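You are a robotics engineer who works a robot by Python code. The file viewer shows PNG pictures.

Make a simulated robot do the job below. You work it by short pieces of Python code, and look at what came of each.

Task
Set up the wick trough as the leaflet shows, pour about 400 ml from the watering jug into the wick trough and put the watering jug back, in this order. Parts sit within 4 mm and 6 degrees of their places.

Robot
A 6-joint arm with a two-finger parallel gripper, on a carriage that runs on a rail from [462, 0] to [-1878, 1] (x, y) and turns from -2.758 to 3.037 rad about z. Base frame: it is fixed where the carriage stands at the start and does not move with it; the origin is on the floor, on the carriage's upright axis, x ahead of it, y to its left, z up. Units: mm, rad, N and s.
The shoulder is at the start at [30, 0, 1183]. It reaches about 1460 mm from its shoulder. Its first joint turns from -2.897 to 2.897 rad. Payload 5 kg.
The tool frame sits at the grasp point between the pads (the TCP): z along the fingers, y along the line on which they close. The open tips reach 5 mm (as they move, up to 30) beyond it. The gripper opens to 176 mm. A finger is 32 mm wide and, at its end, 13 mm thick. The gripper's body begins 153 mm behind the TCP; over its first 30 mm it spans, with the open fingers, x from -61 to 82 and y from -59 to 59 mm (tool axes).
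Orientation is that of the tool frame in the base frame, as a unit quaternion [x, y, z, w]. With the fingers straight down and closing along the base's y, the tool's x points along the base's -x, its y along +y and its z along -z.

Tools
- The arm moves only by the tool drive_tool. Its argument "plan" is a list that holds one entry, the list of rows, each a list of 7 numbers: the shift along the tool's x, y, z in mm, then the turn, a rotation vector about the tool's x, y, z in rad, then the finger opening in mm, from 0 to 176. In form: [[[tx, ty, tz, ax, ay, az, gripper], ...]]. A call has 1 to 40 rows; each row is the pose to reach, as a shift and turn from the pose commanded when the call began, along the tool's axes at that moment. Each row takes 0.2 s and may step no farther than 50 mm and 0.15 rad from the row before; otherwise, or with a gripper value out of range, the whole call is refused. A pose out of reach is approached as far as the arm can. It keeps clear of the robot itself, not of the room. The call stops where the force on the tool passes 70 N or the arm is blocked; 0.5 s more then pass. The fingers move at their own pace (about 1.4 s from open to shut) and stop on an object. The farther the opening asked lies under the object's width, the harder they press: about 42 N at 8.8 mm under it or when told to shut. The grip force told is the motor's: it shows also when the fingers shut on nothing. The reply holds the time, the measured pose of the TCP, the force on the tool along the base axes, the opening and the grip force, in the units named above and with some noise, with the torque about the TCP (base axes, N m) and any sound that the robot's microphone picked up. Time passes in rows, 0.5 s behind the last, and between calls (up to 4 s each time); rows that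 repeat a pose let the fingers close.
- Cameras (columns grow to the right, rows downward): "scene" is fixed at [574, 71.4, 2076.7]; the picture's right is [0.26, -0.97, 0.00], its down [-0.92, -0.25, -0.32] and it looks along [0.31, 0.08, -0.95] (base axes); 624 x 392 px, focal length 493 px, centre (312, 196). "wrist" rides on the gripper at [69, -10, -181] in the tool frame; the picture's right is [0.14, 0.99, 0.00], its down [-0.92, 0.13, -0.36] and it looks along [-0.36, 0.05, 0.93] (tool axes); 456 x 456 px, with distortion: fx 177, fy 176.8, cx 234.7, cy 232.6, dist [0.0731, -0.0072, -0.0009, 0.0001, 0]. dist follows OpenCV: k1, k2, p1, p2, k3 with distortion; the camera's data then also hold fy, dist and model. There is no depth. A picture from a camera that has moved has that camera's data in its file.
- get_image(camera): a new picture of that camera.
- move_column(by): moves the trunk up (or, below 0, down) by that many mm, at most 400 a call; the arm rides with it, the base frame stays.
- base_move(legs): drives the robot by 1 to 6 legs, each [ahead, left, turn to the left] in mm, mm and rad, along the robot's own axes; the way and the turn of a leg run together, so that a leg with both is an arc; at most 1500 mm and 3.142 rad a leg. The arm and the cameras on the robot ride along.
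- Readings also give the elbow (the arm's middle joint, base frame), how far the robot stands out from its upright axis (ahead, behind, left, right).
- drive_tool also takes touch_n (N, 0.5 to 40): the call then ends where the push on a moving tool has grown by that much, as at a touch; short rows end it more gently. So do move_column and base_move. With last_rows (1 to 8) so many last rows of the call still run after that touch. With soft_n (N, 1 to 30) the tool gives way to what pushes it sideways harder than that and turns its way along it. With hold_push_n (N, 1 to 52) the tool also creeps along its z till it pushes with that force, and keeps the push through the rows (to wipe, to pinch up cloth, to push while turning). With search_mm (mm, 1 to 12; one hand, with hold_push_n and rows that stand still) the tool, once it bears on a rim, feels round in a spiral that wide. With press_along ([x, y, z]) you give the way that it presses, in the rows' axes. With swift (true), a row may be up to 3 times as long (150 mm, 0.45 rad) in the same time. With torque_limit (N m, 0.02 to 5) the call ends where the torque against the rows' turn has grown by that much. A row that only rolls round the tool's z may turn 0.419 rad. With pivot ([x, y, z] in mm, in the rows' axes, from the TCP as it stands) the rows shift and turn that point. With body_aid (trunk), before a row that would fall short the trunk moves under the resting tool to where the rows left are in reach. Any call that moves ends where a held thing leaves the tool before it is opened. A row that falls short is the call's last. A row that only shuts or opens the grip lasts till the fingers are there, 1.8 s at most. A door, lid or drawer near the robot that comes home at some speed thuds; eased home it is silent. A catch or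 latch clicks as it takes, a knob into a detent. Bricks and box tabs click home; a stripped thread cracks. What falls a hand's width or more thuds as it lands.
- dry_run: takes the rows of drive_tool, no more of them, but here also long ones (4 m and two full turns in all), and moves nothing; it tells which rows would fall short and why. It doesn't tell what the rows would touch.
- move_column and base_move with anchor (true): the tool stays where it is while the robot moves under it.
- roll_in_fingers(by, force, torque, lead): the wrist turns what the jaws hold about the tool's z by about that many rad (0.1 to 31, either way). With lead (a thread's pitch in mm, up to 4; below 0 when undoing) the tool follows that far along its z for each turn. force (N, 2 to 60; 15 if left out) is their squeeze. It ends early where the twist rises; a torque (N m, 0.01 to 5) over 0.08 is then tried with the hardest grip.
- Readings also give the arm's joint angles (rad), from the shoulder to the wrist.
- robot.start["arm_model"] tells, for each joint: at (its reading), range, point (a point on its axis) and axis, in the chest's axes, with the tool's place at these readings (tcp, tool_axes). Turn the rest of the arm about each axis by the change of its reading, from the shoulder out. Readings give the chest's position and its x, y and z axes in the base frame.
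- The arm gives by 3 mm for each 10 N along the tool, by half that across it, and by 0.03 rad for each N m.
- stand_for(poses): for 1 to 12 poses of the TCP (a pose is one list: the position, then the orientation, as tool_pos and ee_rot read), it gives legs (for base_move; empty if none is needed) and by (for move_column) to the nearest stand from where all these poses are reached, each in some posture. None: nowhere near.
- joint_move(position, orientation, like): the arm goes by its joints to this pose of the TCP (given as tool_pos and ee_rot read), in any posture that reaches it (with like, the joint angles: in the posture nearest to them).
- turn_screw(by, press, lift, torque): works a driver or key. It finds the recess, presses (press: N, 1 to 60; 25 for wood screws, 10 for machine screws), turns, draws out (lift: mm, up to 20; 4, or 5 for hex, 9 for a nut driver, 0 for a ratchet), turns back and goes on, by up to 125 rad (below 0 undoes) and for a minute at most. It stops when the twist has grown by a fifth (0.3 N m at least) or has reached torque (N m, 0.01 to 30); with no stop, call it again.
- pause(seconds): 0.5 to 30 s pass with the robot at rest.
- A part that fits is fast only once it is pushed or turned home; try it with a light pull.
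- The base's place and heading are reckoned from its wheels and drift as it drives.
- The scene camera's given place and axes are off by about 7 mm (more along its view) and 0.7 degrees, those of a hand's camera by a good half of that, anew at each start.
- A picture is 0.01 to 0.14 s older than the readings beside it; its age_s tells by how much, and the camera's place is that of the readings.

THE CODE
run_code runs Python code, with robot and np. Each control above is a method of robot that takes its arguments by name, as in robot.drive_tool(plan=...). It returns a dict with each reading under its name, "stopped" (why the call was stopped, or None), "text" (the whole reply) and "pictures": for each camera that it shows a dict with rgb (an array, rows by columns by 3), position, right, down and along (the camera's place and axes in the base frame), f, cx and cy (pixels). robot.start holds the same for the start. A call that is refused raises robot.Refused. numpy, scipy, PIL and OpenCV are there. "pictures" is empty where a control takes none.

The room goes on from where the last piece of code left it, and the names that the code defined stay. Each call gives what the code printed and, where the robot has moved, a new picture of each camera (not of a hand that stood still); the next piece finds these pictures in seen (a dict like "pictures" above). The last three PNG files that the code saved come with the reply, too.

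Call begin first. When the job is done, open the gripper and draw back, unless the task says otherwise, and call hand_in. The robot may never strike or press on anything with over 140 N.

Request:
begin()

```text
The code runs in /workdir/runs/start0.
clock: 0.0
tool_pos: [685.4, -276.9, 1281.3]
ee_rot: [-0.001, 1.0, -0.001, 0.0]
contact_force: [0.5, 0.3, -0.5]
ft_torque: [0.01, -0.02, 0.01]
opening: 175.9
grip_force: 0.0
joint angles: [0.4, 0.354, 0.0, 1.663, 0.0, 1.124, -0.4]
elbow: [276.7, -103.3, 1774.4]
trunk travel left (down, up): [-150.0, 200.0]
robot x, y, heading: [0.6, 1.1, 0.0]
stands out: [750.0, 2108.0, 352.0, 397.0]
chest position: [-0.8, -0.5, 1182.2]
chest axes: [[1.0, 0.0, 0.0], [0.0, 1.0, 0.0], [0.0, 0.0, 1.0]]
at 0 s; pictures: scene, wrist
```

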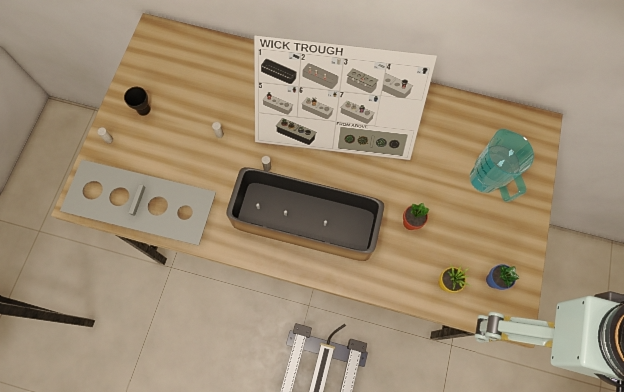

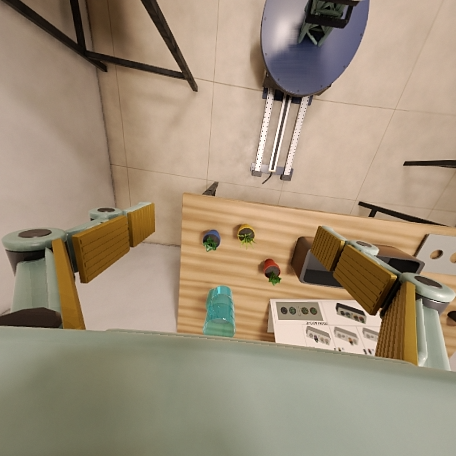

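```python
import numpy as np, cv2, json
from PIL import Image
s=robot.start
for k,v in s.items():
    if k!='pictures': print(k,v)
for c,p in s['pictures'].items():
    print(c,{k:v for k,v in p.items() if k!='rgb'})
im=s['pictures']['scene']['rgb']
Image.fromarray(im).resize((1872,1176),Image.LANCZOS).save('a.png')
Image.fromarray(im[25:170,245:445]).resize((1600,1160),Image.LANCZOS).save('b.png')
```

```text
stopped None
text clock: 0.0
tool_pos: [685.4, -276.9, 1281.3]
ee_rot: [-0.001, 1.0, -0.001, 0.0]
contact_force: [0.5, 0.3, -0.5]
ft_torque: [0.01, -0.02, 0.01]
opening: 175.9
grip_force: 0.0
joint angles: [0.4, 0.354, 0.0, 1.663, 0.0, 1.124, -0.4]
elbow: [276.7, -103.3, 1774.4]
trunk travel left (down, up): [-150.0, 200.0]
robot x, y, heading: [0.6, 1.1, 0.0]
stands out: [750.0, 2108.0, 352.0, 397.0]
chest position: [-0.8, -0.5, 1182.2]
chest axes: [[1.0, 0.0, 0.0], [0.0, 1.0, 0.0], [0.0, 0.0, 1.0]]
clock 0.0
tool_pos [685.4, -276.9, 1281.3]
ee_rot [-0.001, 1.0, -0.001, 0.0]
contact_force [0.5, 0.3, -0.5]
ft_torque [0.01, -0.02, 0.01]
opening 175.9
grip_force 0.0
joint angles [0.4, 0.354, 0.0, 1.663, 0.0, 1.124, -0.4]
elbow [276.7, -103.3, 1774.4]
trunk travel left (down, up) [-150.0, 200.0]
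robot x, y, heading [0.6, 1.1, 0.0]
stands out [750.0, 2108.0, 352.0, 397.0]
chest position [-0.8, -0.5, 1182.2]
chest axes [[1.0, 0.0, 0.0], [0.0, 1.0, 0.0], [0.0, 0.0, 1.0]]
arm_model {'at': [0.39985, 0.35483, 0.0, 1.66295, -0.00017, 1.12364, -0.39985], 'range': [[-2.86234, 2.86234], [-1.46608, 2.05949], [0.0, 0.0], [0.03491, 2.56563], [-2.86234, 2.86234], [-2.00713, 2.00713], [-3.00197, 3.00197]], 'point': [[30.0, 0.0, -178.0], [30.0, 0.0, 0.0], [92.4, -26.4, 182.7], [276.8, -104.3, 593.5], [419.7, -164.7, 569.0], [685.4, -277.0, 430.7], [685.4, -277.0, 360.7]], 'axis': [[0.0, 0.0, -1.0], [0.3893, 0.9211, 0.0], [0.0, 0.0, 0.0], [0.3893, 0.9211, 0.0], [0.8305, -0.3511, -0.4324], [0.3893, 0.9211, -0.0001], [0.0, -0.0001, -1.0]], 'slides': [False, False, False, False, False, False, False], 'tcp': [685.4, -277.1, 97.7], 'tool_axes': [[-1.0, 0.0, 0.0], [0.0, 1.0, -0.0001], [0.0, -0.0001, -1.0]]}
scene {'position': array([ 574. ,   71.4, 2076.7]), 'right': array([ 0.2616, -0.9652,  0.    ]), 'down': array([-0.9155, -0.2481, -0.3167]), 'along': array([ 0.3057,  0.0829, -0.9485]), 'f': 493.3, 'cx': 312.0, 'cy': 196.0, 'age_s': 0.123}
wrist {'position': array([ 616.5, -286. , 1461.1]), 'right': array([-1.371e-01,  9.906e-01,  7.000e-04]), 'down': array([0.9233, 0.1275, 0.3622]), 'along': array([ 0.3588,  0.0503, -0.9321]), 'f': 177.0, 'cx': 234.7, 'cy': 232.6, 'fy': 176.8, 'dist': array([ 0.0731, -0.0072, -0.0009,  0.0001,  0.    ]), 'model': 'radial', 'age_s': 0.113}
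at 0 s; pictures: a.png, b.png
```

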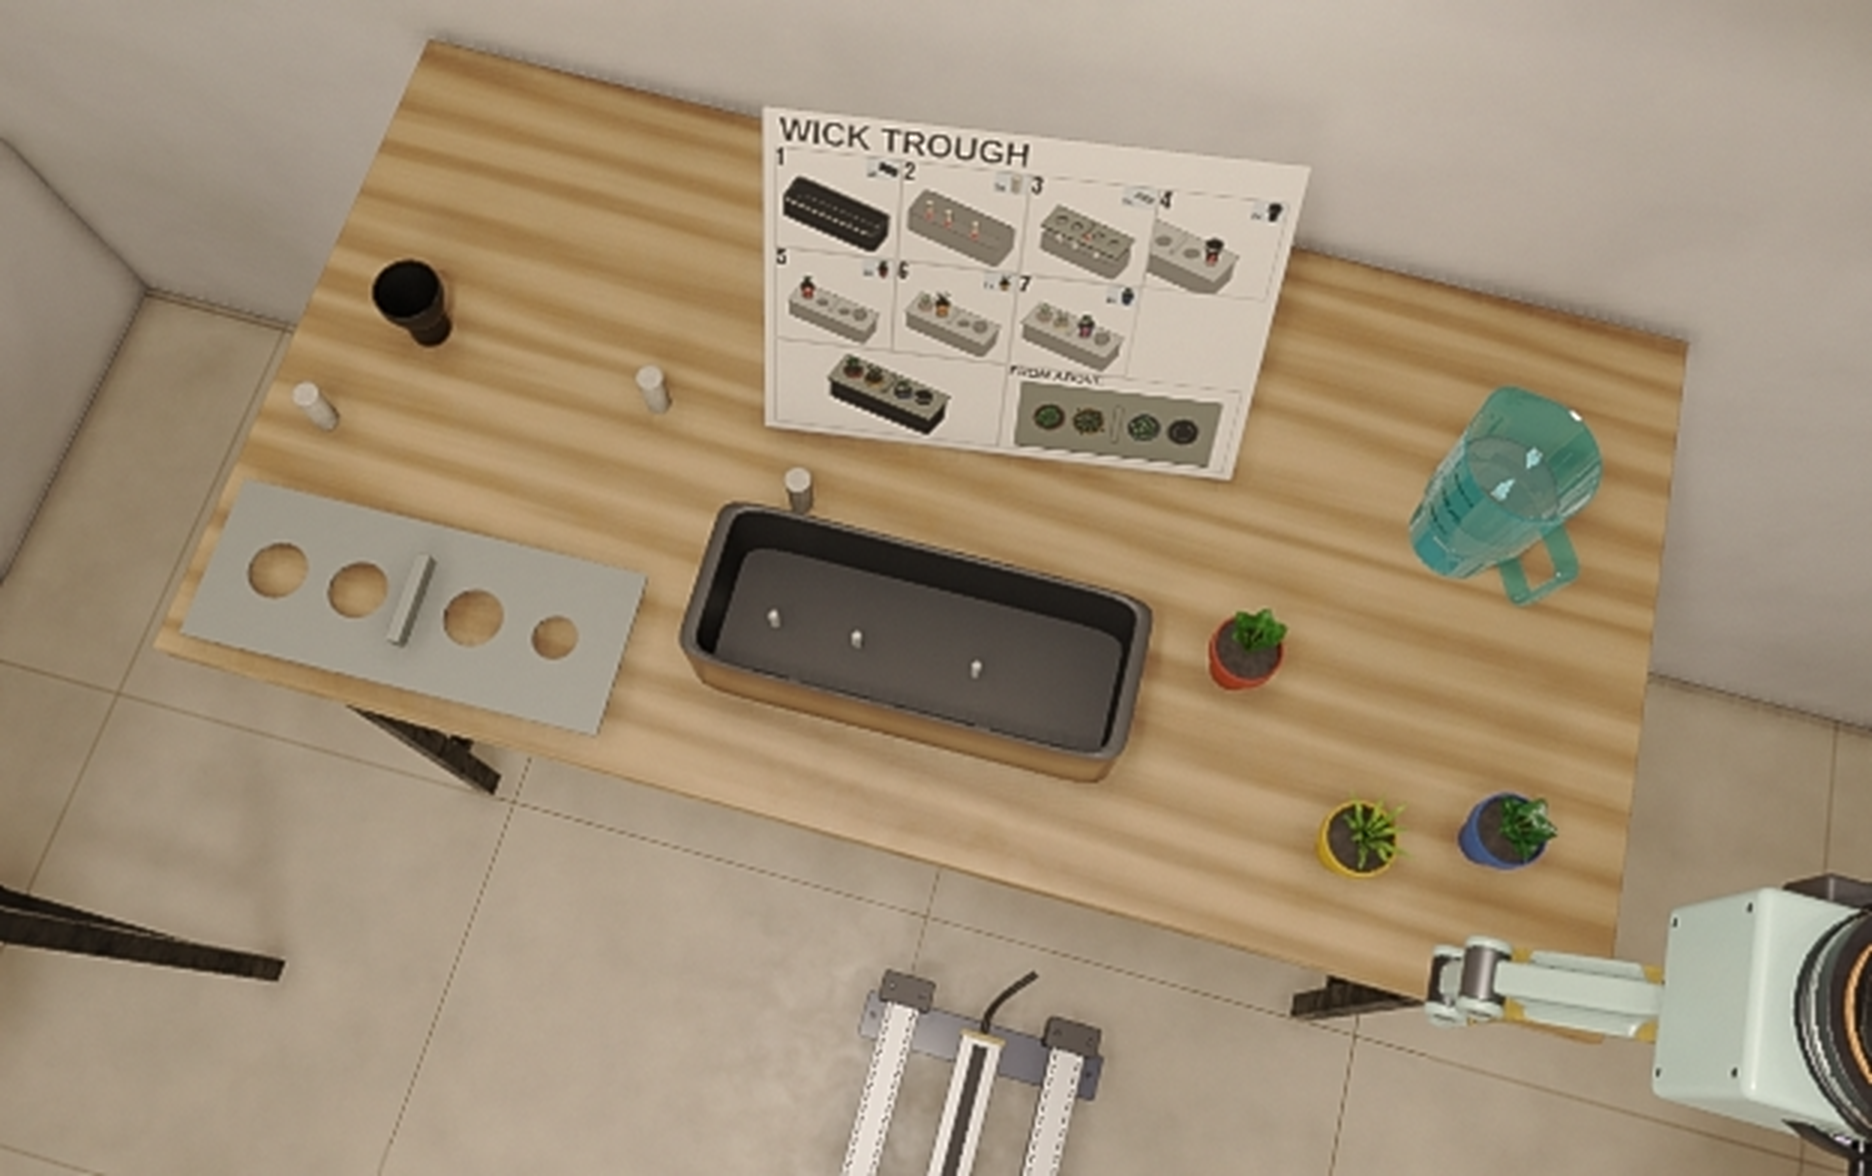

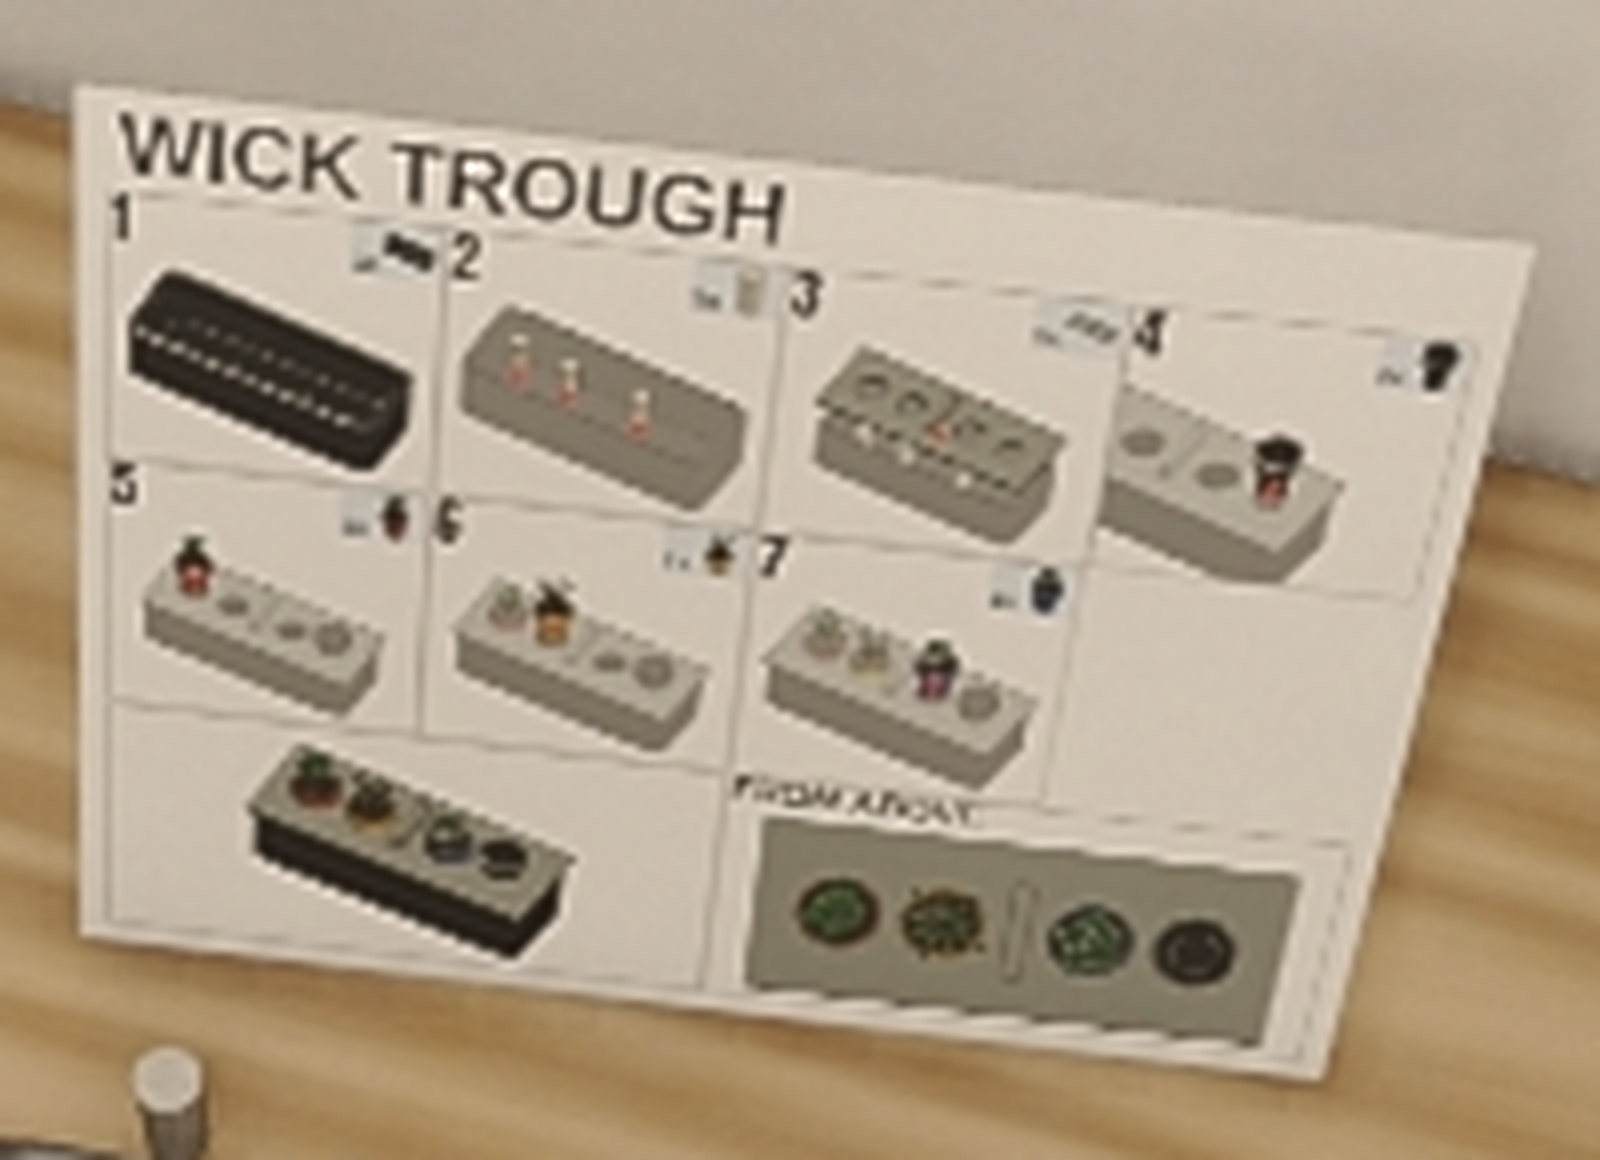

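```python
from scipy.spatial.transform import Rotation as Rot
from scipy.optimize import least_squares
np.set_printoptions(precision=3,suppress=True,linewidth=160)
def ray(p,u,v):
    if 'dist' in p:
        K=np.array([[p['f'],0,p['cx']],[0,p['fy'],p['cy']],[0,0,1]])
        xy=cv2.undistortPointsIter(np.array([[[u,v]]],float),K,np.array(p['dist']),None,None,(cv2.TERM_CRITERIA_COUNT|cv2.TERM_CRITERIA_EPS,50,1e-9))[0,0]
    else: xy=np.array([(u-p['cx'])/p['f'],(v-p['cy'])/p['f']])
    d=np.array(p['along'])+xy[0]*np.array(p['right'])+xy[1]*np.array(p['down'])
    return np.array(p['position'],float),d/np.linalg.norm(d)
def proj(p,X):
    X=np.atleast_2d(np.array(X,float))-p['position']
    z=X@p['along']; x=X@p['right']/z; y=X@p['down']/z
    if 'dist' in p:
        k1,k2,p1,p2,k3=p['dist']; r2=x*x+y*y; f=1+k1*r2+k2*r2*r2+k3*r2**3
        x,y=x*f+2*p1*x*y+p2*(r2+2*x*x), y*f+p1*(r2+2*y*y)+2*p2*x*y
    return np.stack([p['cx']+p['f']*x,p['cy']+p.get('fy',p['f'])*y],1)
def onz(p,u,v,z):
    o,d=ray(p,u,v); return o+d*(z-o[2])/d[2]
def tri(obs):
    A=np.zeros((3,3));b=np.zeros(3);R=[]
    for p,u,v in obs:
        o,d=ray(p,u,v);M=np.eye(3)-np.outer(d,d);A+=M;b+=M@o;R.append((M,o))
    X=np.linalg.solve(A,b)
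    return X,[round(float(np.linalg.norm(M@(X-o))),1) for M,o in R]
def crop(p,x0,y0,x1,y1,k=4,name='a.png',grid=True,marks=None,gain=1):
    im=p['rgb'] if isinstance(p,dict) else p
    x0,y0,x1,y1=[int(round(t)) for t in (x0,y0,x1,y1)]
    x0=max(x0,0);y0=max(y0,0);x1=min(x1,im.shape[1]);y1=min(y1,im.shape[0])
    a=np.array(Image.fromarray(im[y0:y1,x0:x1]).resize(((x1-x0)*k,(y1-y0)*k),Image.BICUBIC))
    if gain!=1: a=(255*(a/255.)**(1/gain)).astype(np.uint8)
    if grid:
        st=10 if (x1-x0)<=160 else 20
        for x in range((x0//st+1)*st,x1,st):
            X=int((x-x0+.5)*k);cv2.line(a,(X,0),(X,8),(255,0,0),1);cv2.putText(a,str(x),(X-12,20),0,.4,(255,0,0),1)
        for y in range((y0//st+1)*st,y1,st):
            Y=int((y-y0+.5)*k);cv2.line(a,(0,Y),(8,Y),(255,0,0),1);cv2.putText(a,str(y),(10,Y+4),0,.4,(255,0,0),1)
    if marks is not None:
        for u,v in marks:
            if np.isfinite(u) and abs(u)<5000 and abs(v)<5000: cv2.circle(a,(int((u-x0+.5)*k),int((v-y0+.5)*k)),1,(255,0,255),-1)
    if name: Image.fromarray(a).save(name)
    return a
S0=s['pictures']['scene'];W0=s['pictures']['wrist']
crop(W0,160,170,456,370,5,'a.png')
print(tri([(S0,415.5,217),(W0,271,266)]))
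print(tri([(S0,453,279),(W0,246,233)]))
print(tri([(S0,502,276),(W0,211,238)]))
print(tri([(S0,255,142),(W0,380,301)]))
print(tri([(S0,410,159),(W0,270,300)]))
print(tri([(S0,534,347),(W0,183,193)]))
```

```text
(array([979.399, -92.046, 849.003]), [5.4, 5.4])
(array([ 847.159, -213.111,  857.695]), [2.5, 2.5])
(array([ 896.591, -340.243,  825.292]), [0.4, 0.4])
(array([1067.134,  367.373,  862.836]), [5.8, 5.8])
(array([1151.028,  -52.211,  831.434]), [3.3, 3.3])
(array([ 756.186, -475.469,  737.678]), [1.3, 1.3])
at 0 s; pictures: a.png
```

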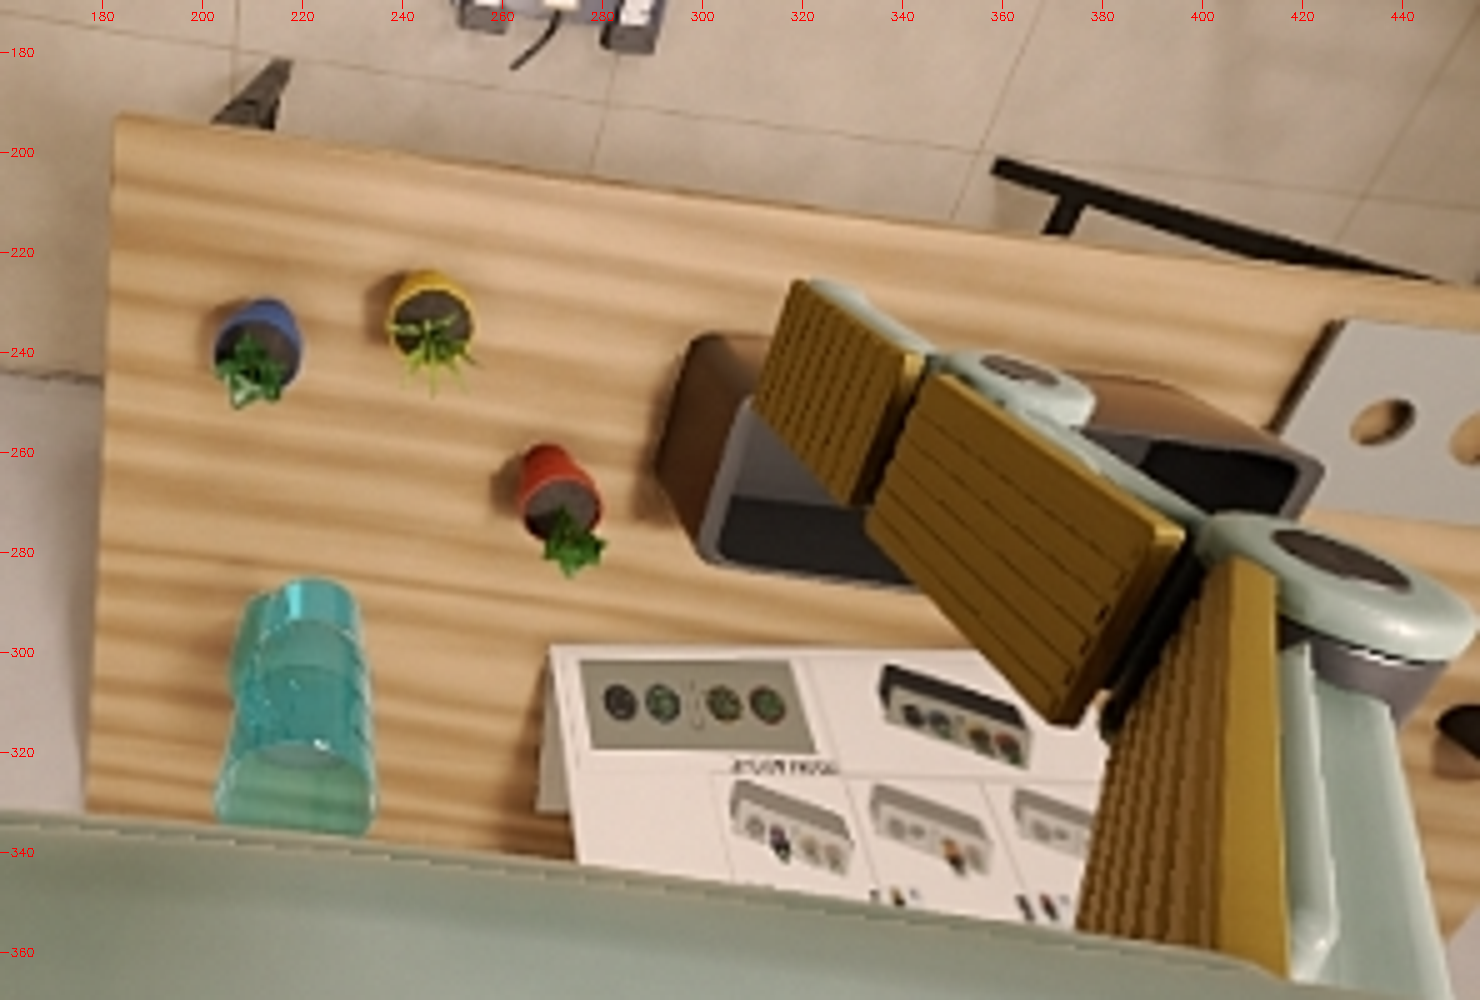

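```python
for n,(u,v,z) in dict(tFL=(52,215,750),tBL=(143,13,750),tBR=(562,114,750),tFR=(534,347,750),w1=(109,140,750),w2=(219,135,750),w3=(267,168,750),fill=(144,111,750),deck=(137,200,770),dc1=(61,211,760),dc2=(81,160,760),dc3=(215,192,760),dc4=(199,244,760),p1=(258,207,760),p2=(285,214,760),p3=(325,224,760),jug=(487,178,750),lf1=(255,142,750),lf2=(410,159,750)).items():
    print(n,onz(S0,u,v,z))
LAST=dict(s)
def upd(r):
    global LAST
    if 'tool_pos' in r: LAST=r
    return r
def pose(r=None):
    r=r or LAST
    return np.array(r['tool_pos'],float),Rot.from_quat(r['ee_rot'])
def Rdown(yaw=0,pitch=0):
    # yaw about base z (deg); pitch>0 tips the fingers forward (toward the yawed +x)
    return Rot.from_euler('z',yaw,degrees=True)*Rot.from_euler('y',-pitch,degrees=True)*Rot.from_quat([0,1,0,0])
print(Rdown(0,30).as_matrix())
r=robot.dry_run(plan=[[[-300,400,50,0,0,0,176]]]);print(r['text'])
print(robot.stand_for(poses=[[900,650,800,0,1,0,0],[1150,700,850,0,1,0,0],[900,-340,850,0,1,0,0],[1200,-300,900,0,1,0,0]])['text'])
```

```text
tFL [757.061 875.217 750.   ]
tBL [1461.17   878.593  750.   ]
tBR [1448.427 -469.16   750.   ]
tFR [ 755.715 -471.001  750.   ]
w1 [1013.026  810.327  750.   ]
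w2 [1113.221  502.592  750.   ]
w3 [1049.918  335.208  750.   ]
fill [1129.592  745.728  750.   ]
deck [856.305 652.979 770.   ]
dc1 [772.928 849.862 760.   ]
dc2 [929.731 858.221 760.   ]
dc3 [938.253 453.777 760.   ]
dc4 [784.676 447.67  760.   ]
p1 [927.645 323.596 760.   ]
p2 [927.81  245.134 760.   ]
p3 [929.075 130.502 760.   ]
jug [1185.578 -283.241  750.   ]
lf1 [1119.426  393.098  750.   ]
lf2 [1185.651  -58.064  750.   ]
[[-0.866  0.     0.5  ]
 [ 0.     1.     0.   ]
 [-0.5    0.    -0.866]]
every row is in reach
legs: [[458.4, -0.3, 0.0]]
by: 0.0
at 0 s; pictures: scene, wrist
```

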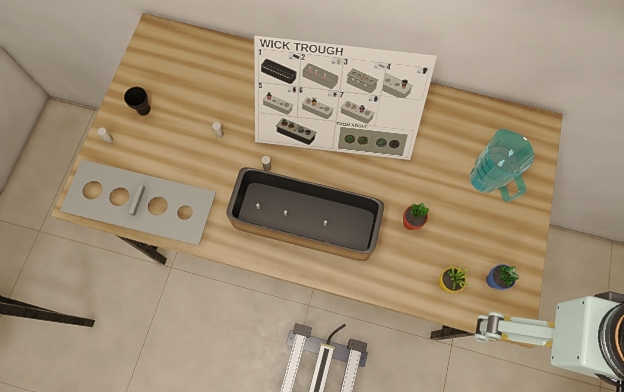

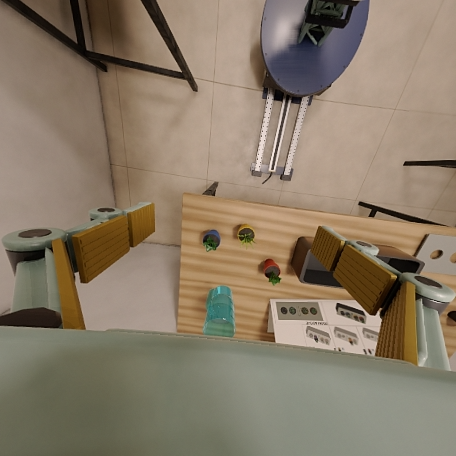

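```python
def brief(r):
    print('t',r.get('clock'),'pos',r.get('tool_pos'),'q',r.get('ee_rot'),'F',r.get('contact_force'),'T',r.get('ft_torque'),'open',r.get('opening'),'gf',r.get('grip_force'),'stop',r.get('stopped'))
    ex=[l for l in r['text'].split('\n') if not l.startswith(('clock','tool_pos','ee_rot','contact_force','ft_torque','opening','grip_force','joint angles','elbow','trunk travel','robot x','stands out','chest'))]
    if ex: print('   ',' | '.join(ex))
GRIP=176
def mkrows(wps,step=35,astep=0.1,ease=True,start=None):
    # wps: list of (pos,Rot,grip); returns rows relative to the present pose
    p0,R0=start or pose(); rows=[]; pa,Ra=p0,R0
    for pb,Rb,g in wps:
        pb=np.array(pb,float); rv=(Ra.inv()*Rb).as_rotvec()
        n=max(np.linalg.norm(pb-pa)/step,np.linalg.norm(rv)/astep)
        if ease and n>1.5:
            n=int(np.ceil(n))+2
            w=np.ones(n); w[0]=w[-1]=0.3; 
            if n>3: w[1]=w[-2]=0.7
            ts=np.cumsum(w)/w.sum()
        else:
            n=max(1,int(np.ceil(n))); ts=np.arange(1,n+1)/n
        for t in ts:
            p=pa+(pb-pa)*t; R=Ra*Rot.from_rotvec(rv*t)
            rows.append([*R0.inv().apply(p-p0),*(R0.inv()*R).as_rotvec(),g])
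        pa,Ra=pb,Rb
    return [[float(x) for x in r] for r in rows]
def go(p,R=None,g=None,step=35,astep=0.1,quiet=False,ease=True,**kw):
    global GRIP
    if g is not None: GRIP=g
    if R is None: R=pose()[1]
    p=np.array(p,float)
    while True:
        rows=mkrows([(p,R,GRIP)],step,astep,ease)
        if len(rows)<=40:
            r=upd(robot.drive_tool(plan=[rows],**kw));break
        r=upd(robot.drive_tool(plan=[rows[:36]],**kw))
        if r['stopped']: break
    if not quiet or r['stopped']: brief(r)
    return r
def grip(g,n=1):
    global GRIP
    GRIP=g
    r=upd(robot.drive_tool(plan=[[[0,0,0,0,0,0,g]]*n]));brief(r);return r
def pic(c='wrist'):
    r=robot.get_image(camera=c); return r['pictures'][c]
def reach(p,R):
    p0,R0=pose()
    r=robot.dry_run(plan=[[[*map(float,R0.inv().apply(np.array(p)-p0)),*map(float,(R0.inv()*R).as_rotvec()),GRIP]]]);return r['text']
r=upd(robot.base_move(legs=[[380,0,0]]));print(r['text'])
r=go([960,170,1150],Rdown(0,15));print(r['text'])
print(r['pictures'].keys())
```

```text
clock: 2.6
tool_pos: [1060.6, -281.9, 1280.9]
ee_rot: [0.003, 1.0, -0.001, -0.001]
contact_force: [0.7, -0.1, 0.5]
ft_torque: [-0.01, 0.03, 0.02]
opening: 175.9
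grip_force: 0.0
joint angles: [0.4, 0.356, 0.0, 1.663, 0.0, 1.124, -0.4]
elbow: [653.8, -106.9, 1773.1]
trunk travel left (down, up): [-150.0, 200.0]
robot x, y, heading: [381.4, 0.0, -0.005]
stands out: [750.0, 2486.0, 352.0, 397.0]
chest position: [377.5, 0.2, 1182.2]
chest axes: [[1.0, -0.007, -0.0001], [0.007, 1.0, 0.0], [0.0001, 0.0, 1.0]]
t 6.3 pos [962.7, 170.5, 1149.6] q [-0.001, 0.991, -0.001, 0.131] F [0.5, -0.4, -1.2] T [0.04, 0.07, 0.01] open 175.9 gf 0.3 stop None
    joints allow a turn about the tool's z of: [2.443, -3.491]
clock: 6.3
tool_pos: [962.7, 170.5, 1149.6]
ee_rot: [-0.001, 0.991, -0.001, 0.131]
contact_force: [0.5, -0.4, -1.2]
ft_torque: [0.04, 0.07, 0.01]
opening: 175.9
grip_force: 0.3
joint angles: [-0.36, 0.194, 0.0, 2.274, -0.223, 0.435, 0.543]
elbow: [566.4, 60.4, 1812.7]
joints allow a turn about the tool's z of: [2.443, -3.491]
trunk travel left (down, up): [-150.0, 200.0]
robot x, y, heading: [379.5, 0.4, -0.008]
stands out: [600.0, 2487.0, 352.0, 247.0]
chest position: [379.1, 0.2, 1182.8]
chest axes: [[1.0, -0.0071, -0.0003], [0.0071, 1.0, 0.0001], [0.0003, -0.0001, 1.0]]
dict_keys([])
at 6 s; pictures: scene, wrist
```

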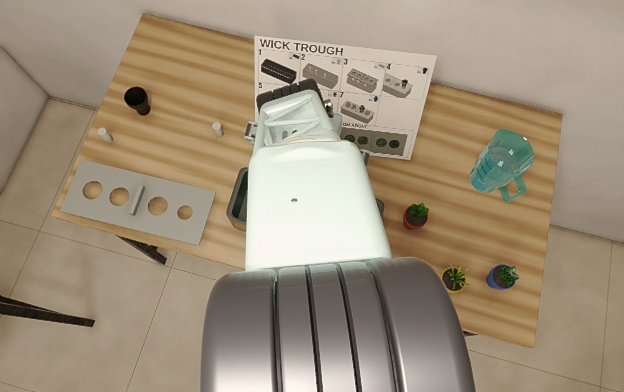

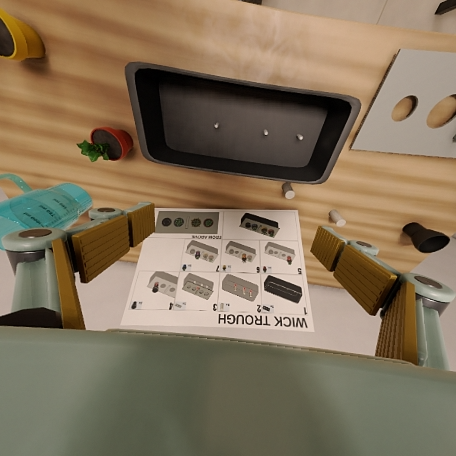

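```python
W1=seen['wrist']
print(tri([(S0,254.3,35.7),(W1,314,332)]))
print(tri([(S0,436.5,55.5),(W1,120,324)]))
print(tri([(S0,255,142),(W1,298,210)]))
print(tri([(S0,410.3,159.5),(W1,154,208)]))
print('pegs',tri([(S0,257.7,204.7),(W1,301,138)]),tri([(S0,285.5,212),(W1,266,133)]),tri([(S0,325.3,221.7),(W1,216,126.5)]))
print('wick tops',tri([(S0,266,160),(W1,290,194)]),tri([(S0,216.7,125.7),(W1,341,222)]))
crop(W1,110,190,330,340,6,'a.png')
a=crop(W1,110,190,330,340,7,None,grid=False);Image.fromarray(a[::-1,::-1]).save('a.png')
```

```text
(array([1234.224,  385.381, 1105.378]), [4.3, 4.3])
(array([1279.824,  -34.221, 1113.059]), [5.9, 5.9])
(array([1105.107,  384.026,  786.512]), [0.7, 0.7])
(array([1128.92 ,  -49.105,  863.364]), [3.2, 3.2])
pegs (array([903.072, 302.055, 859.316]), [6.0, 6.0]) (array([895.515, 220.549, 899.539]), [6.4, 6.4]) (array([892.233, 121.054, 928.586]), [3.9, 3.9])
wick tops (array([1049.009,  333.145,  809.123]), [1.7, 1.7]) (array([1090.492,  481.389,  862.143]), [1.9, 1.9])
at 6 s; pictures: a.png
```

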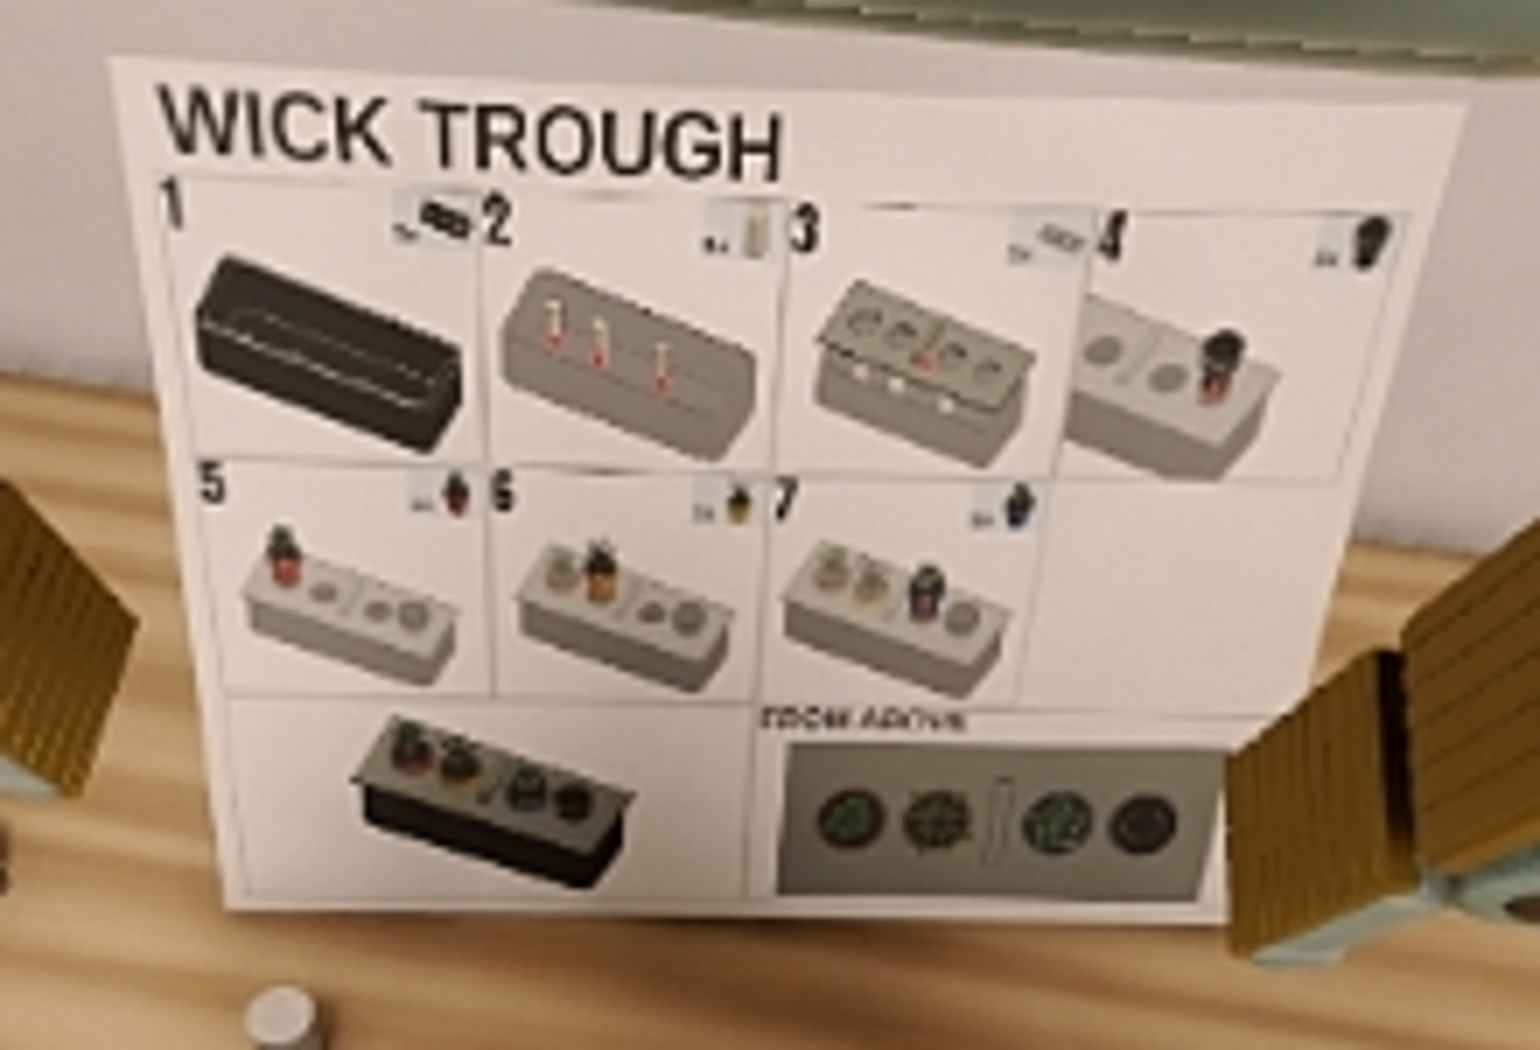

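```python
print(reach([1080,250,985],Rdown(8,30)))
go([1080,250,985],Rdown(8,30))
P=pic();a=crop(P,60,130,420,340,4,None,grid=False);Image.fromarray(a[::-1,::-1]).save('a.png');L1=P
go([1105,50,970],Rdown(8,30))
P=pic();a=crop(P,60,130,420,340,4,None,grid=False);Image.fromarray(a[::-1,::-1]).save('b.png');L2=P
```

```text
every row is in reach
t 9.3 pos [1077.0, 249.4, 987.1] q [-0.064, 0.964, 0.021, 0.256] F [-0.9, 0.9, 0.4] T [-0.02, -0.01, 0.03] open 175.9 gf 0.2 stop None
    joints allow a turn about the tool's z of: [0.175, -5.76]
t 10.6 pos [1089.7, 174.0, 981.2] q [-0.063, 0.963, 0.02, 0.26] F [-0.6, 0.1, -0.1] T [-0.02, 0.04, -0.02] open 175.9 gf 0.0 stop None
    out of reach, approached as far as the arm can: row 4 (row 4: joint 4, 6 at its end (1 is at the shoulder); short by 24.0 mm and 0.017 rad) | joints allow a turn about the tool's z of: [0.0, -5.934]
at 11 s; pictures: scene, wrist, a.png, b.png
```

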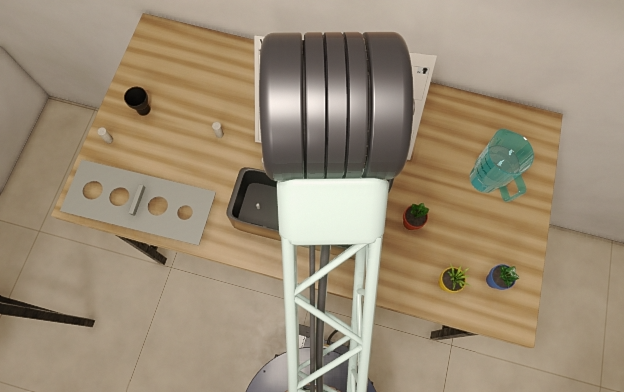

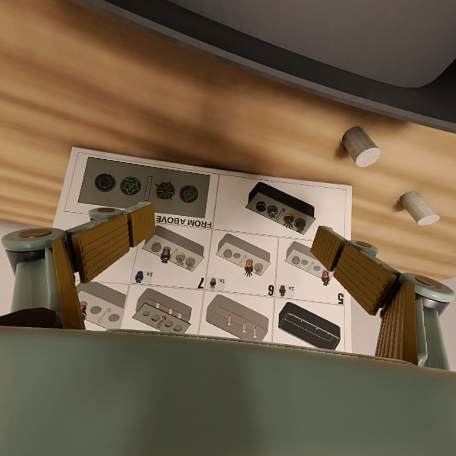

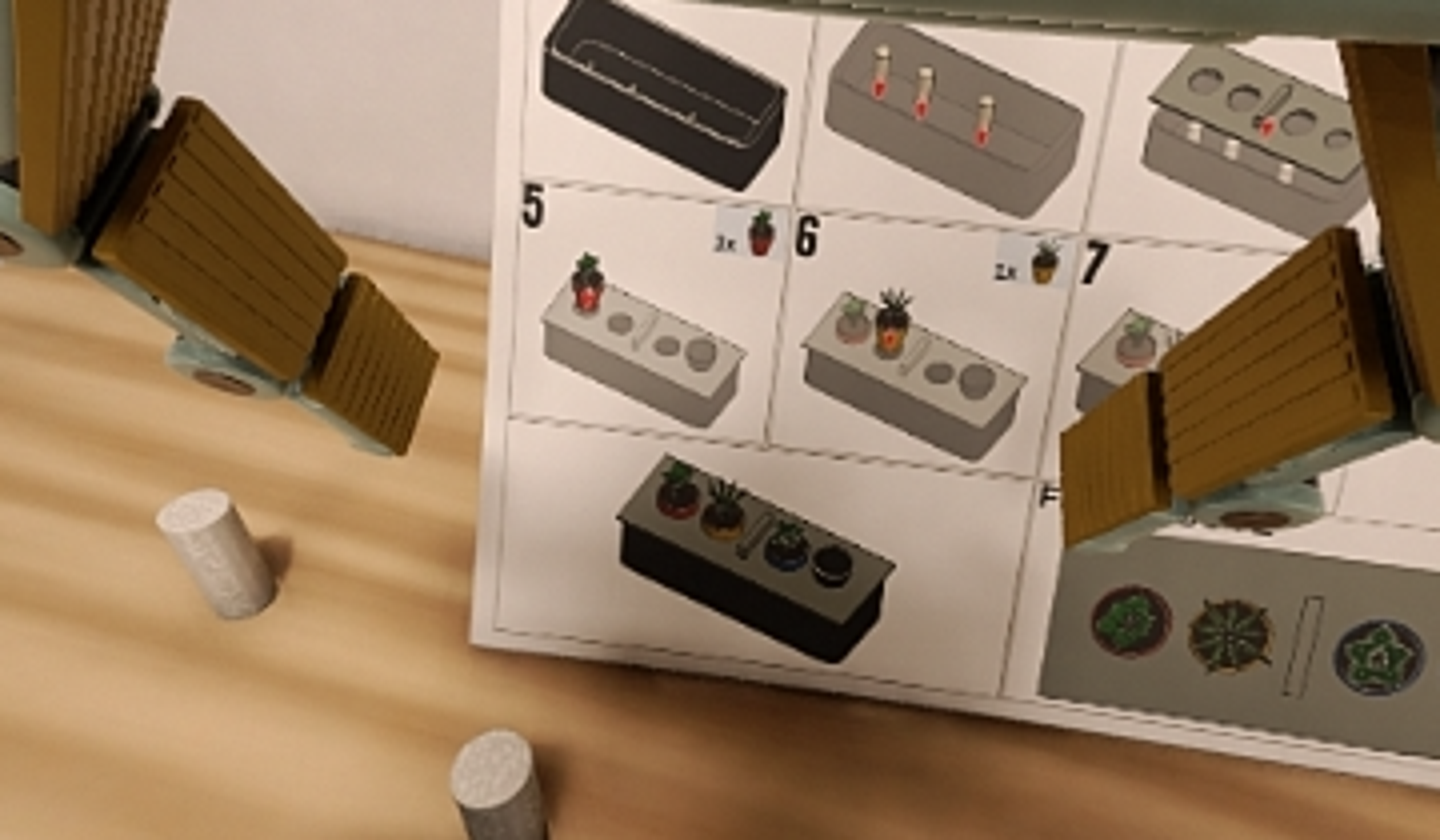

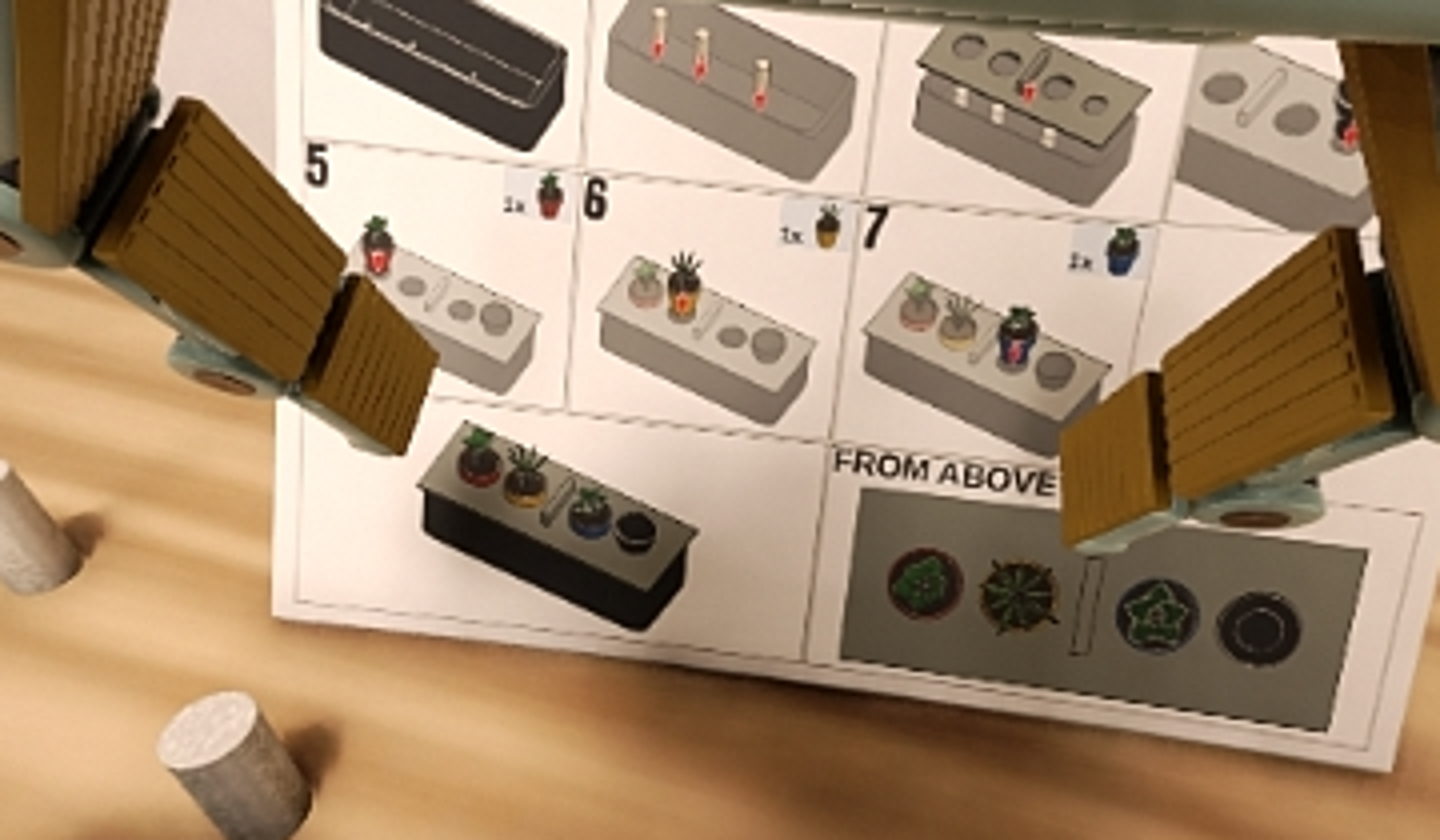

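```python
print(LAST['text'])
AM=s['arm_model']; IDX=[0,1,3,4,5,6]
Q0=np.array(AM['at']); RNG=np.array(AM['range'])
def fk(q,chest=None,all=False):
    R=Rot.identity(); t=np.zeros(3); pts=[]
    for i in IDX:
        a=np.array(AM['axis'][i]);a=a/np.linalg.norm(a);c=np.array(AM['point'][i])
        pts.append(R.apply(c)+t)
        Ri=Rot.from_rotvec(a*(q[i]-Q0[i]))
        t=t+R.apply(c-Ri.apply(c)); R=R*Ri
    p=R.apply(AM['tcp'])+t; Rt=R*Rot.from_matrix(np.array(AM['tool_axes']).T)
    cp,cR=chest or CH
    if all: return cR.apply(p)+cp,cR*Rt,cR.apply(np.array(pts))+cp
    return cR.apply(p)+cp,cR*Rt
def chest(r=None):
    r=r or LAST
    return np.array(r['chest position']),Rot.from_matrix(np.array(r['chest axes']).T)
CH=chest()
print(fk(LAST['joint angles'])[0],fk(LAST['joint angles'])[1].as_quat())
def ik(p,R,q0,ch=None):
    q=np.array(q0,float)
    def f(x):
        qq=q.copy();qq[IDX]=x;pp,RR=fk(qq,ch)
        return np.r_[pp-p,300*(R.inv()*RR).as_rotvec()]
    o=least_squares(f,q[IDX],method='lm');q[IDX]=o.x
    return q,float(np.linalg.norm(o.fun))
def simpath(wps,q=None,ch=None,n=6,show=True):
    q=np.array(LAST['joint angles'] if q is None else q);pa,Ra=fk(q,ch)
    for pb,Rb in wps:
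        pb=np.array(pb,float);rv=(Ra.inv()*Rb).as_rotvec();mg=9;m5=9
        for t in np.linspace(0,1,n+1)[1:]:
            q,e=ik(pa+(pb-pa)*t,Ra*Rot.from_rotvec(rv*t),q,ch)
            mg=min(mg,np.min(np.minimum(q-RNG[:,0],RNG[:,1]-q)[IDX]));m5=min(m5,abs(q[5]))
        if show: print(pb,'q',q[IDX],'err %.1f margin %.2f min|q5| %.2f'%(e,mg,m5))
        pa,Ra=pb,Rb
    return q
print(ik(np.array([1000,200,1100]),Rdown(),[-.3,.3,0,2,0,.8,.3]))
```

```text
clock: 10.6
tool_pos: [1089.7, 174.0, 981.2]
ee_rot: [-0.063, 0.963, 0.02, 0.26]
contact_force: [-0.6, 0.1, -0.1]
ft_torque: [-0.02, 0.04, -0.02]
opening: 175.9
grip_force: 0.0
joint angles: [-0.293, 0.55, 0.0, 2.344, -2.88, 0.284, 3.025]
elbow: [769.8, 105.3, 1712.5]
out of reach, approached as far as the arm can: row 4 (row 4: joint 4, 6 at its end (1 is at the shoulder); short by 24.0 mm and 0.017 rad)
joints allow a turn about the tool's z of: [0.0, -5.934]
trunk travel left (down, up): [-150.0, 200.0]
robot x, y, heading: [379.5, 0.3, -0.008]
stands out: [740.0, 2487.0, 352.0, 247.0]
chest position: [378.8, 0.3, 1182.8]
chest axes: [[1.0, -0.0069, 0.0], [0.0069, 1.0, 0.0], [0.0, 0.0, 1.0]]
[1089.485  174.988  980.167] [-0.064  0.963  0.02   0.26 ]
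(array([-0.333,  0.391,  0.   ,  2.058, -0.   ,  0.693,  0.326]), 3.775261288087085e-13)
at 11 s; pictures: none, as the robot has not moved
```

```python
simpath([([1077,249.4,987],Rdown(8,30)),([962,170,1150],Rdown(0,15)),([962,170,1150],Rdown(0,0))],n=30)
for cx,cz in [(380,1183),(380,1050),(300,1183),(300,1080)]:
    print(cx,cz)
    ch=(np.array([cx,0,cz]),Rot.identity())
    for p in [(927,130,800),(927,50,900),(850,-213,800),(1130,746,800),(1130,746,1000),(1013,810,780),(1013,810,950),(856,653,780)]:
        q,e=ik(np.array(p),Rdown(),[-.3,.3,0,2,0,.8,.3],ch);print('  ',p,q[IDX],round(e,1))
```

```text
[1077.   249.4  987. ] q [-0.429  0.547  2.309 -2.571  0.261  2.833] err 0.0 margin -0.02 min|q5| 0.26
[ 962.  170. 1150.] q [-0.356  0.193  2.276 -0.212  0.434  0.531] err 0.0 margin 0.21 min|q5| 0.12
[ 962.  170. 1150.] q [-0.305  0.281  2.105 -0.     0.756  0.298] err 0.0 margin 0.30 min|q5| 0.44
380 1183
   (927, 130, 800) [-0.246  0.798  2.361 -0.002 -0.018  0.248] 0.0
   (927, 50, 900) [-0.097  0.605  2.391  0.     0.146  0.096] 0.0
   (850, -213, 800) [ 0.451  0.796  2.455 -0.    -0.11  -0.45 ] 0.0
   (1130, 746, 800) [-0.803  1.218  0.961 -0.     0.962  0.803] 0.0
   (1130, 746, 1000) [-0.803  1.045  0.915 -0.     1.182  0.803] 0.0
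   (1013, 810, 780) [-0.931  1.193  1.075 -0.     0.873  0.931] 0.0
   (1013, 810, 950) [-0.931  1.029  1.065 -0.     1.047  0.931] 0.0
   (856, 653, 780) [-0.972  0.953  1.763 -0.     0.426  0.972] 0.0
380 1050
   (927, 130, 800) [-0.246  0.552  2.353  0.     0.237  0.246] 0.0
   (927, 50, 900) [-0.097  0.371  2.328 -0.     0.442  0.096] 0.0
   (850, -213, 800) [ 0.451  0.526  2.446  0.     0.169 -0.451] 0.0
   (1130, 746, 800) [-0.803  1.094  0.951 -0.     1.096  0.803] 0.0
   (1130, 746, 1000) [-0.803  0.984  0.765 -0.     1.393  0.803] 0.0
   (1013, 810, 780) [-0.931  1.061  1.077 -0.     1.004  0.931] 0.0
   (1013, 810, 950) [-0.931  0.94   0.969 -0.     1.232  0.931] 0.0
   (856, 653, 780) [-0.972  0.784  1.764 -0.     0.593  0.972] 0.0
300 1183
   (927, 130, 800) [-0.215  0.819  2.192  0.     0.13   0.214] 0.0
   (927, 50, 900) [-0.084  0.648  2.218  0.     0.275  0.084] 0.0
   (850, -213, 800) [ 0.389  0.804  2.299  0.001  0.038 -0.39 ] 0.0
   (1130, 746, 800) [-0.751  1.355  0.623 -0.     1.163  0.751] 0.0
   (1130, 746, 1000) [-0.751  1.206  0.543 -0.     1.392  0.751] 0.0
   (1013, 810, 780) [-0.87   1.286  0.84  -0.     1.016  0.87 ] 0.0
   (1013, 810, 950) [-0.87   1.131  0.826 -0.     1.184  0.87 ] 0.0
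   (856, 653, 780) [-0.893  0.992  1.636 -0.     0.513  0.893] 0.0
300 1080
   (927, 130, 800) [-0.215  0.651  2.192  0.     0.299  0.214] 0.0
   (927, 50, 900) [-0.084  0.49   2.18  -0.     0.471  0.084] 0.0
   (850, -213, 800) [ 0.389  0.621  2.299  0.     0.221 -0.389] 0.0
   (1130, 746, 800) [-0.751  1.261  0.622 -0.     1.258  0.751] 0.0
   (1130, 746, 1000) [-0.751  1.24   0.247 -0.     1.655  0.751] 0.0
   (1013, 810, 780) [-0.87   1.184  0.85  -0.     1.107  0.87 ] 0.0
   (1013, 810, 950) [-0.87   1.072  0.739 -0.     1.331  0.87 ] 0.0
   (856, 653, 780) [-0.893  0.867  1.643 -0.     0.632  0.893] 0.0
at 11 s; pictures: none, as the robot has not moved
```

```python
go([1077,249.4,987],Rdown(8,30),step=20)
print(LAST['joint angles'])
go([962,170,1150],Rdown(0,15),step=12,astep=0.03)
print(LAST['joint angles'])
```

```text
t 12.1 pos [1078.6, 248.6, 985.4] q [-0.064, 0.963, 0.016, 0.26] F [0.5, 0.5, 0.5] T [-0.06, 0.0, -0.01] open 175.9 gf 0.1 stop None
    joints allow a turn about the tool's z of: [0.175, -5.76]
[-0.431, 0.553, 0.0, 2.307, -2.553, 0.271, 2.824]
t 16.5 pos [961.4, 170.7, 1151.2] q [-0.003, 0.991, 0.001, 0.131] F [0.2, -0.3, -0.9] T [0.03, -0.01, -0.01] open 175.9 gf 0.0 stop None
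    joints allow a turn about the tool's z of: [2.443, -3.491]
[-0.358, 0.192, 0.0, 2.278, -0.209, 0.431, 0.525]
at 17 s; pictures: scene, wrist
```

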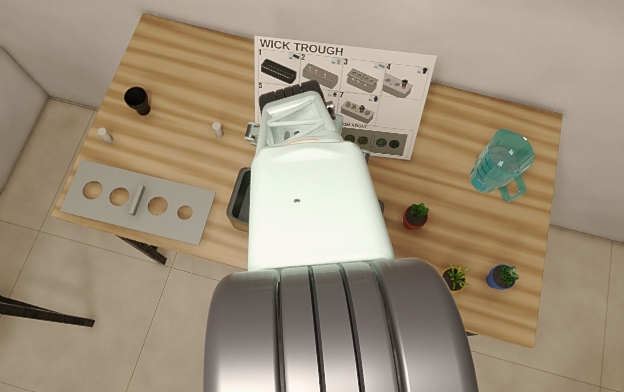

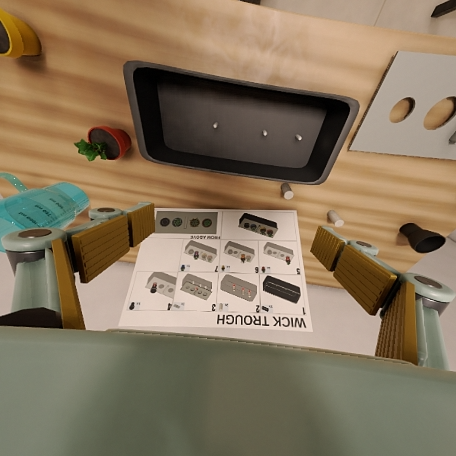

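```python
go([980,200,1250],Rdown(0,0))
r=upd(robot.base_move(legs=[[-60,0,0]]));brief(r)
r=upd(robot.move_column(by=-130));print(r['text'])
cs=[]
for i in range(4):
    r=upd(robot.pause(seconds=0.5));cs.append(r['chest position']);print(r['tool_pos'],r['ee_rot'],r['chest position'],r['chest axes'][0],r['robot x, y, heading'],r['contact_force'])
CH=(np.mean(cs,0),chest()[1])
```

```text
t 18.1 pos [980.6, 200.7, 1247.9] q [0.0, 1.0, -0.003, -0.002] F [-0.6, 0.4, -0.5] T [-0.02, 0.02, 0.01] open 175.9 gf 0.0 stop None
    joints allow a turn about the tool's z of: [2.618, -3.316]
t 19.4 pos [921.4, 200.9, 1249.0] q [0.0, 1.0, -0.002, -0.002] F [-0.3, 0.4, 0.1] T [-0.03, -0.04, 0.01] open 175.9 gf 0.0 stop None
clock: 21.6
tool_pos: [921.3, 201.6, 1119.8]
ee_rot: [0.0, 1.0, -0.002, -0.002]
contact_force: [0.7, 0.6, 0.2]
ft_torque: [0.0, 0.05, -0.02]
opening: 175.9
grip_force: 0.1
joint angles: [-0.344, 0.229, 0.0, 1.929, -0.003, 0.99, 0.342]
elbow: [528.5, 63.0, 1672.0]
trunk travel left (down, up): [-20.0, 330.0]
robot x, y, heading: [317.1, 0.1, -0.004]
stands out: [669.0, 2427.0, 352.0, 247.0]
chest position: [318.0, 1.0, 1052.5]
chest axes: [[1.0, -0.0053, -0.0001], [0.0053, 1.0, 0.0], [0.0001, 0.0, 1.0]]
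[921.2, 201.5, 1119.5] [0.0, 1.0, -0.002, -0.002] [318.0, 1.0, 1052.4] [1.0, -0.0053, 0.0] [317.1, 0.1, -0.004] [0.2, 0.1, 0.4]
[921.2, 201.5, 1119.4] [0.0, 1.0, -0.002, -0.002] [318.0, 1.0, 1052.3] [1.0, -0.0053, 0.0] [317.1, 0.1, -0.004] [-0.4, -0.8, 0.6]
[921.2, 201.5, 1119.4] [0.0, 1.0, -0.002, -0.002] [318.0, 1.0, 1052.3] [1.0, -0.0053, 0.0] [317.1, 0.1, -0.004] [0.5, 0.5, 1.1]
[921.2, 201.5, 1119.4] [0.0, 1.0, -0.002, -0.002] [318.0, 1.0, 1052.3] [1.0, -0.0053, 0.0] [317.1, 0.1, -0.004] [0.4, -0.2, 0.7]
at 24 s; pictures: scene, wrist
```

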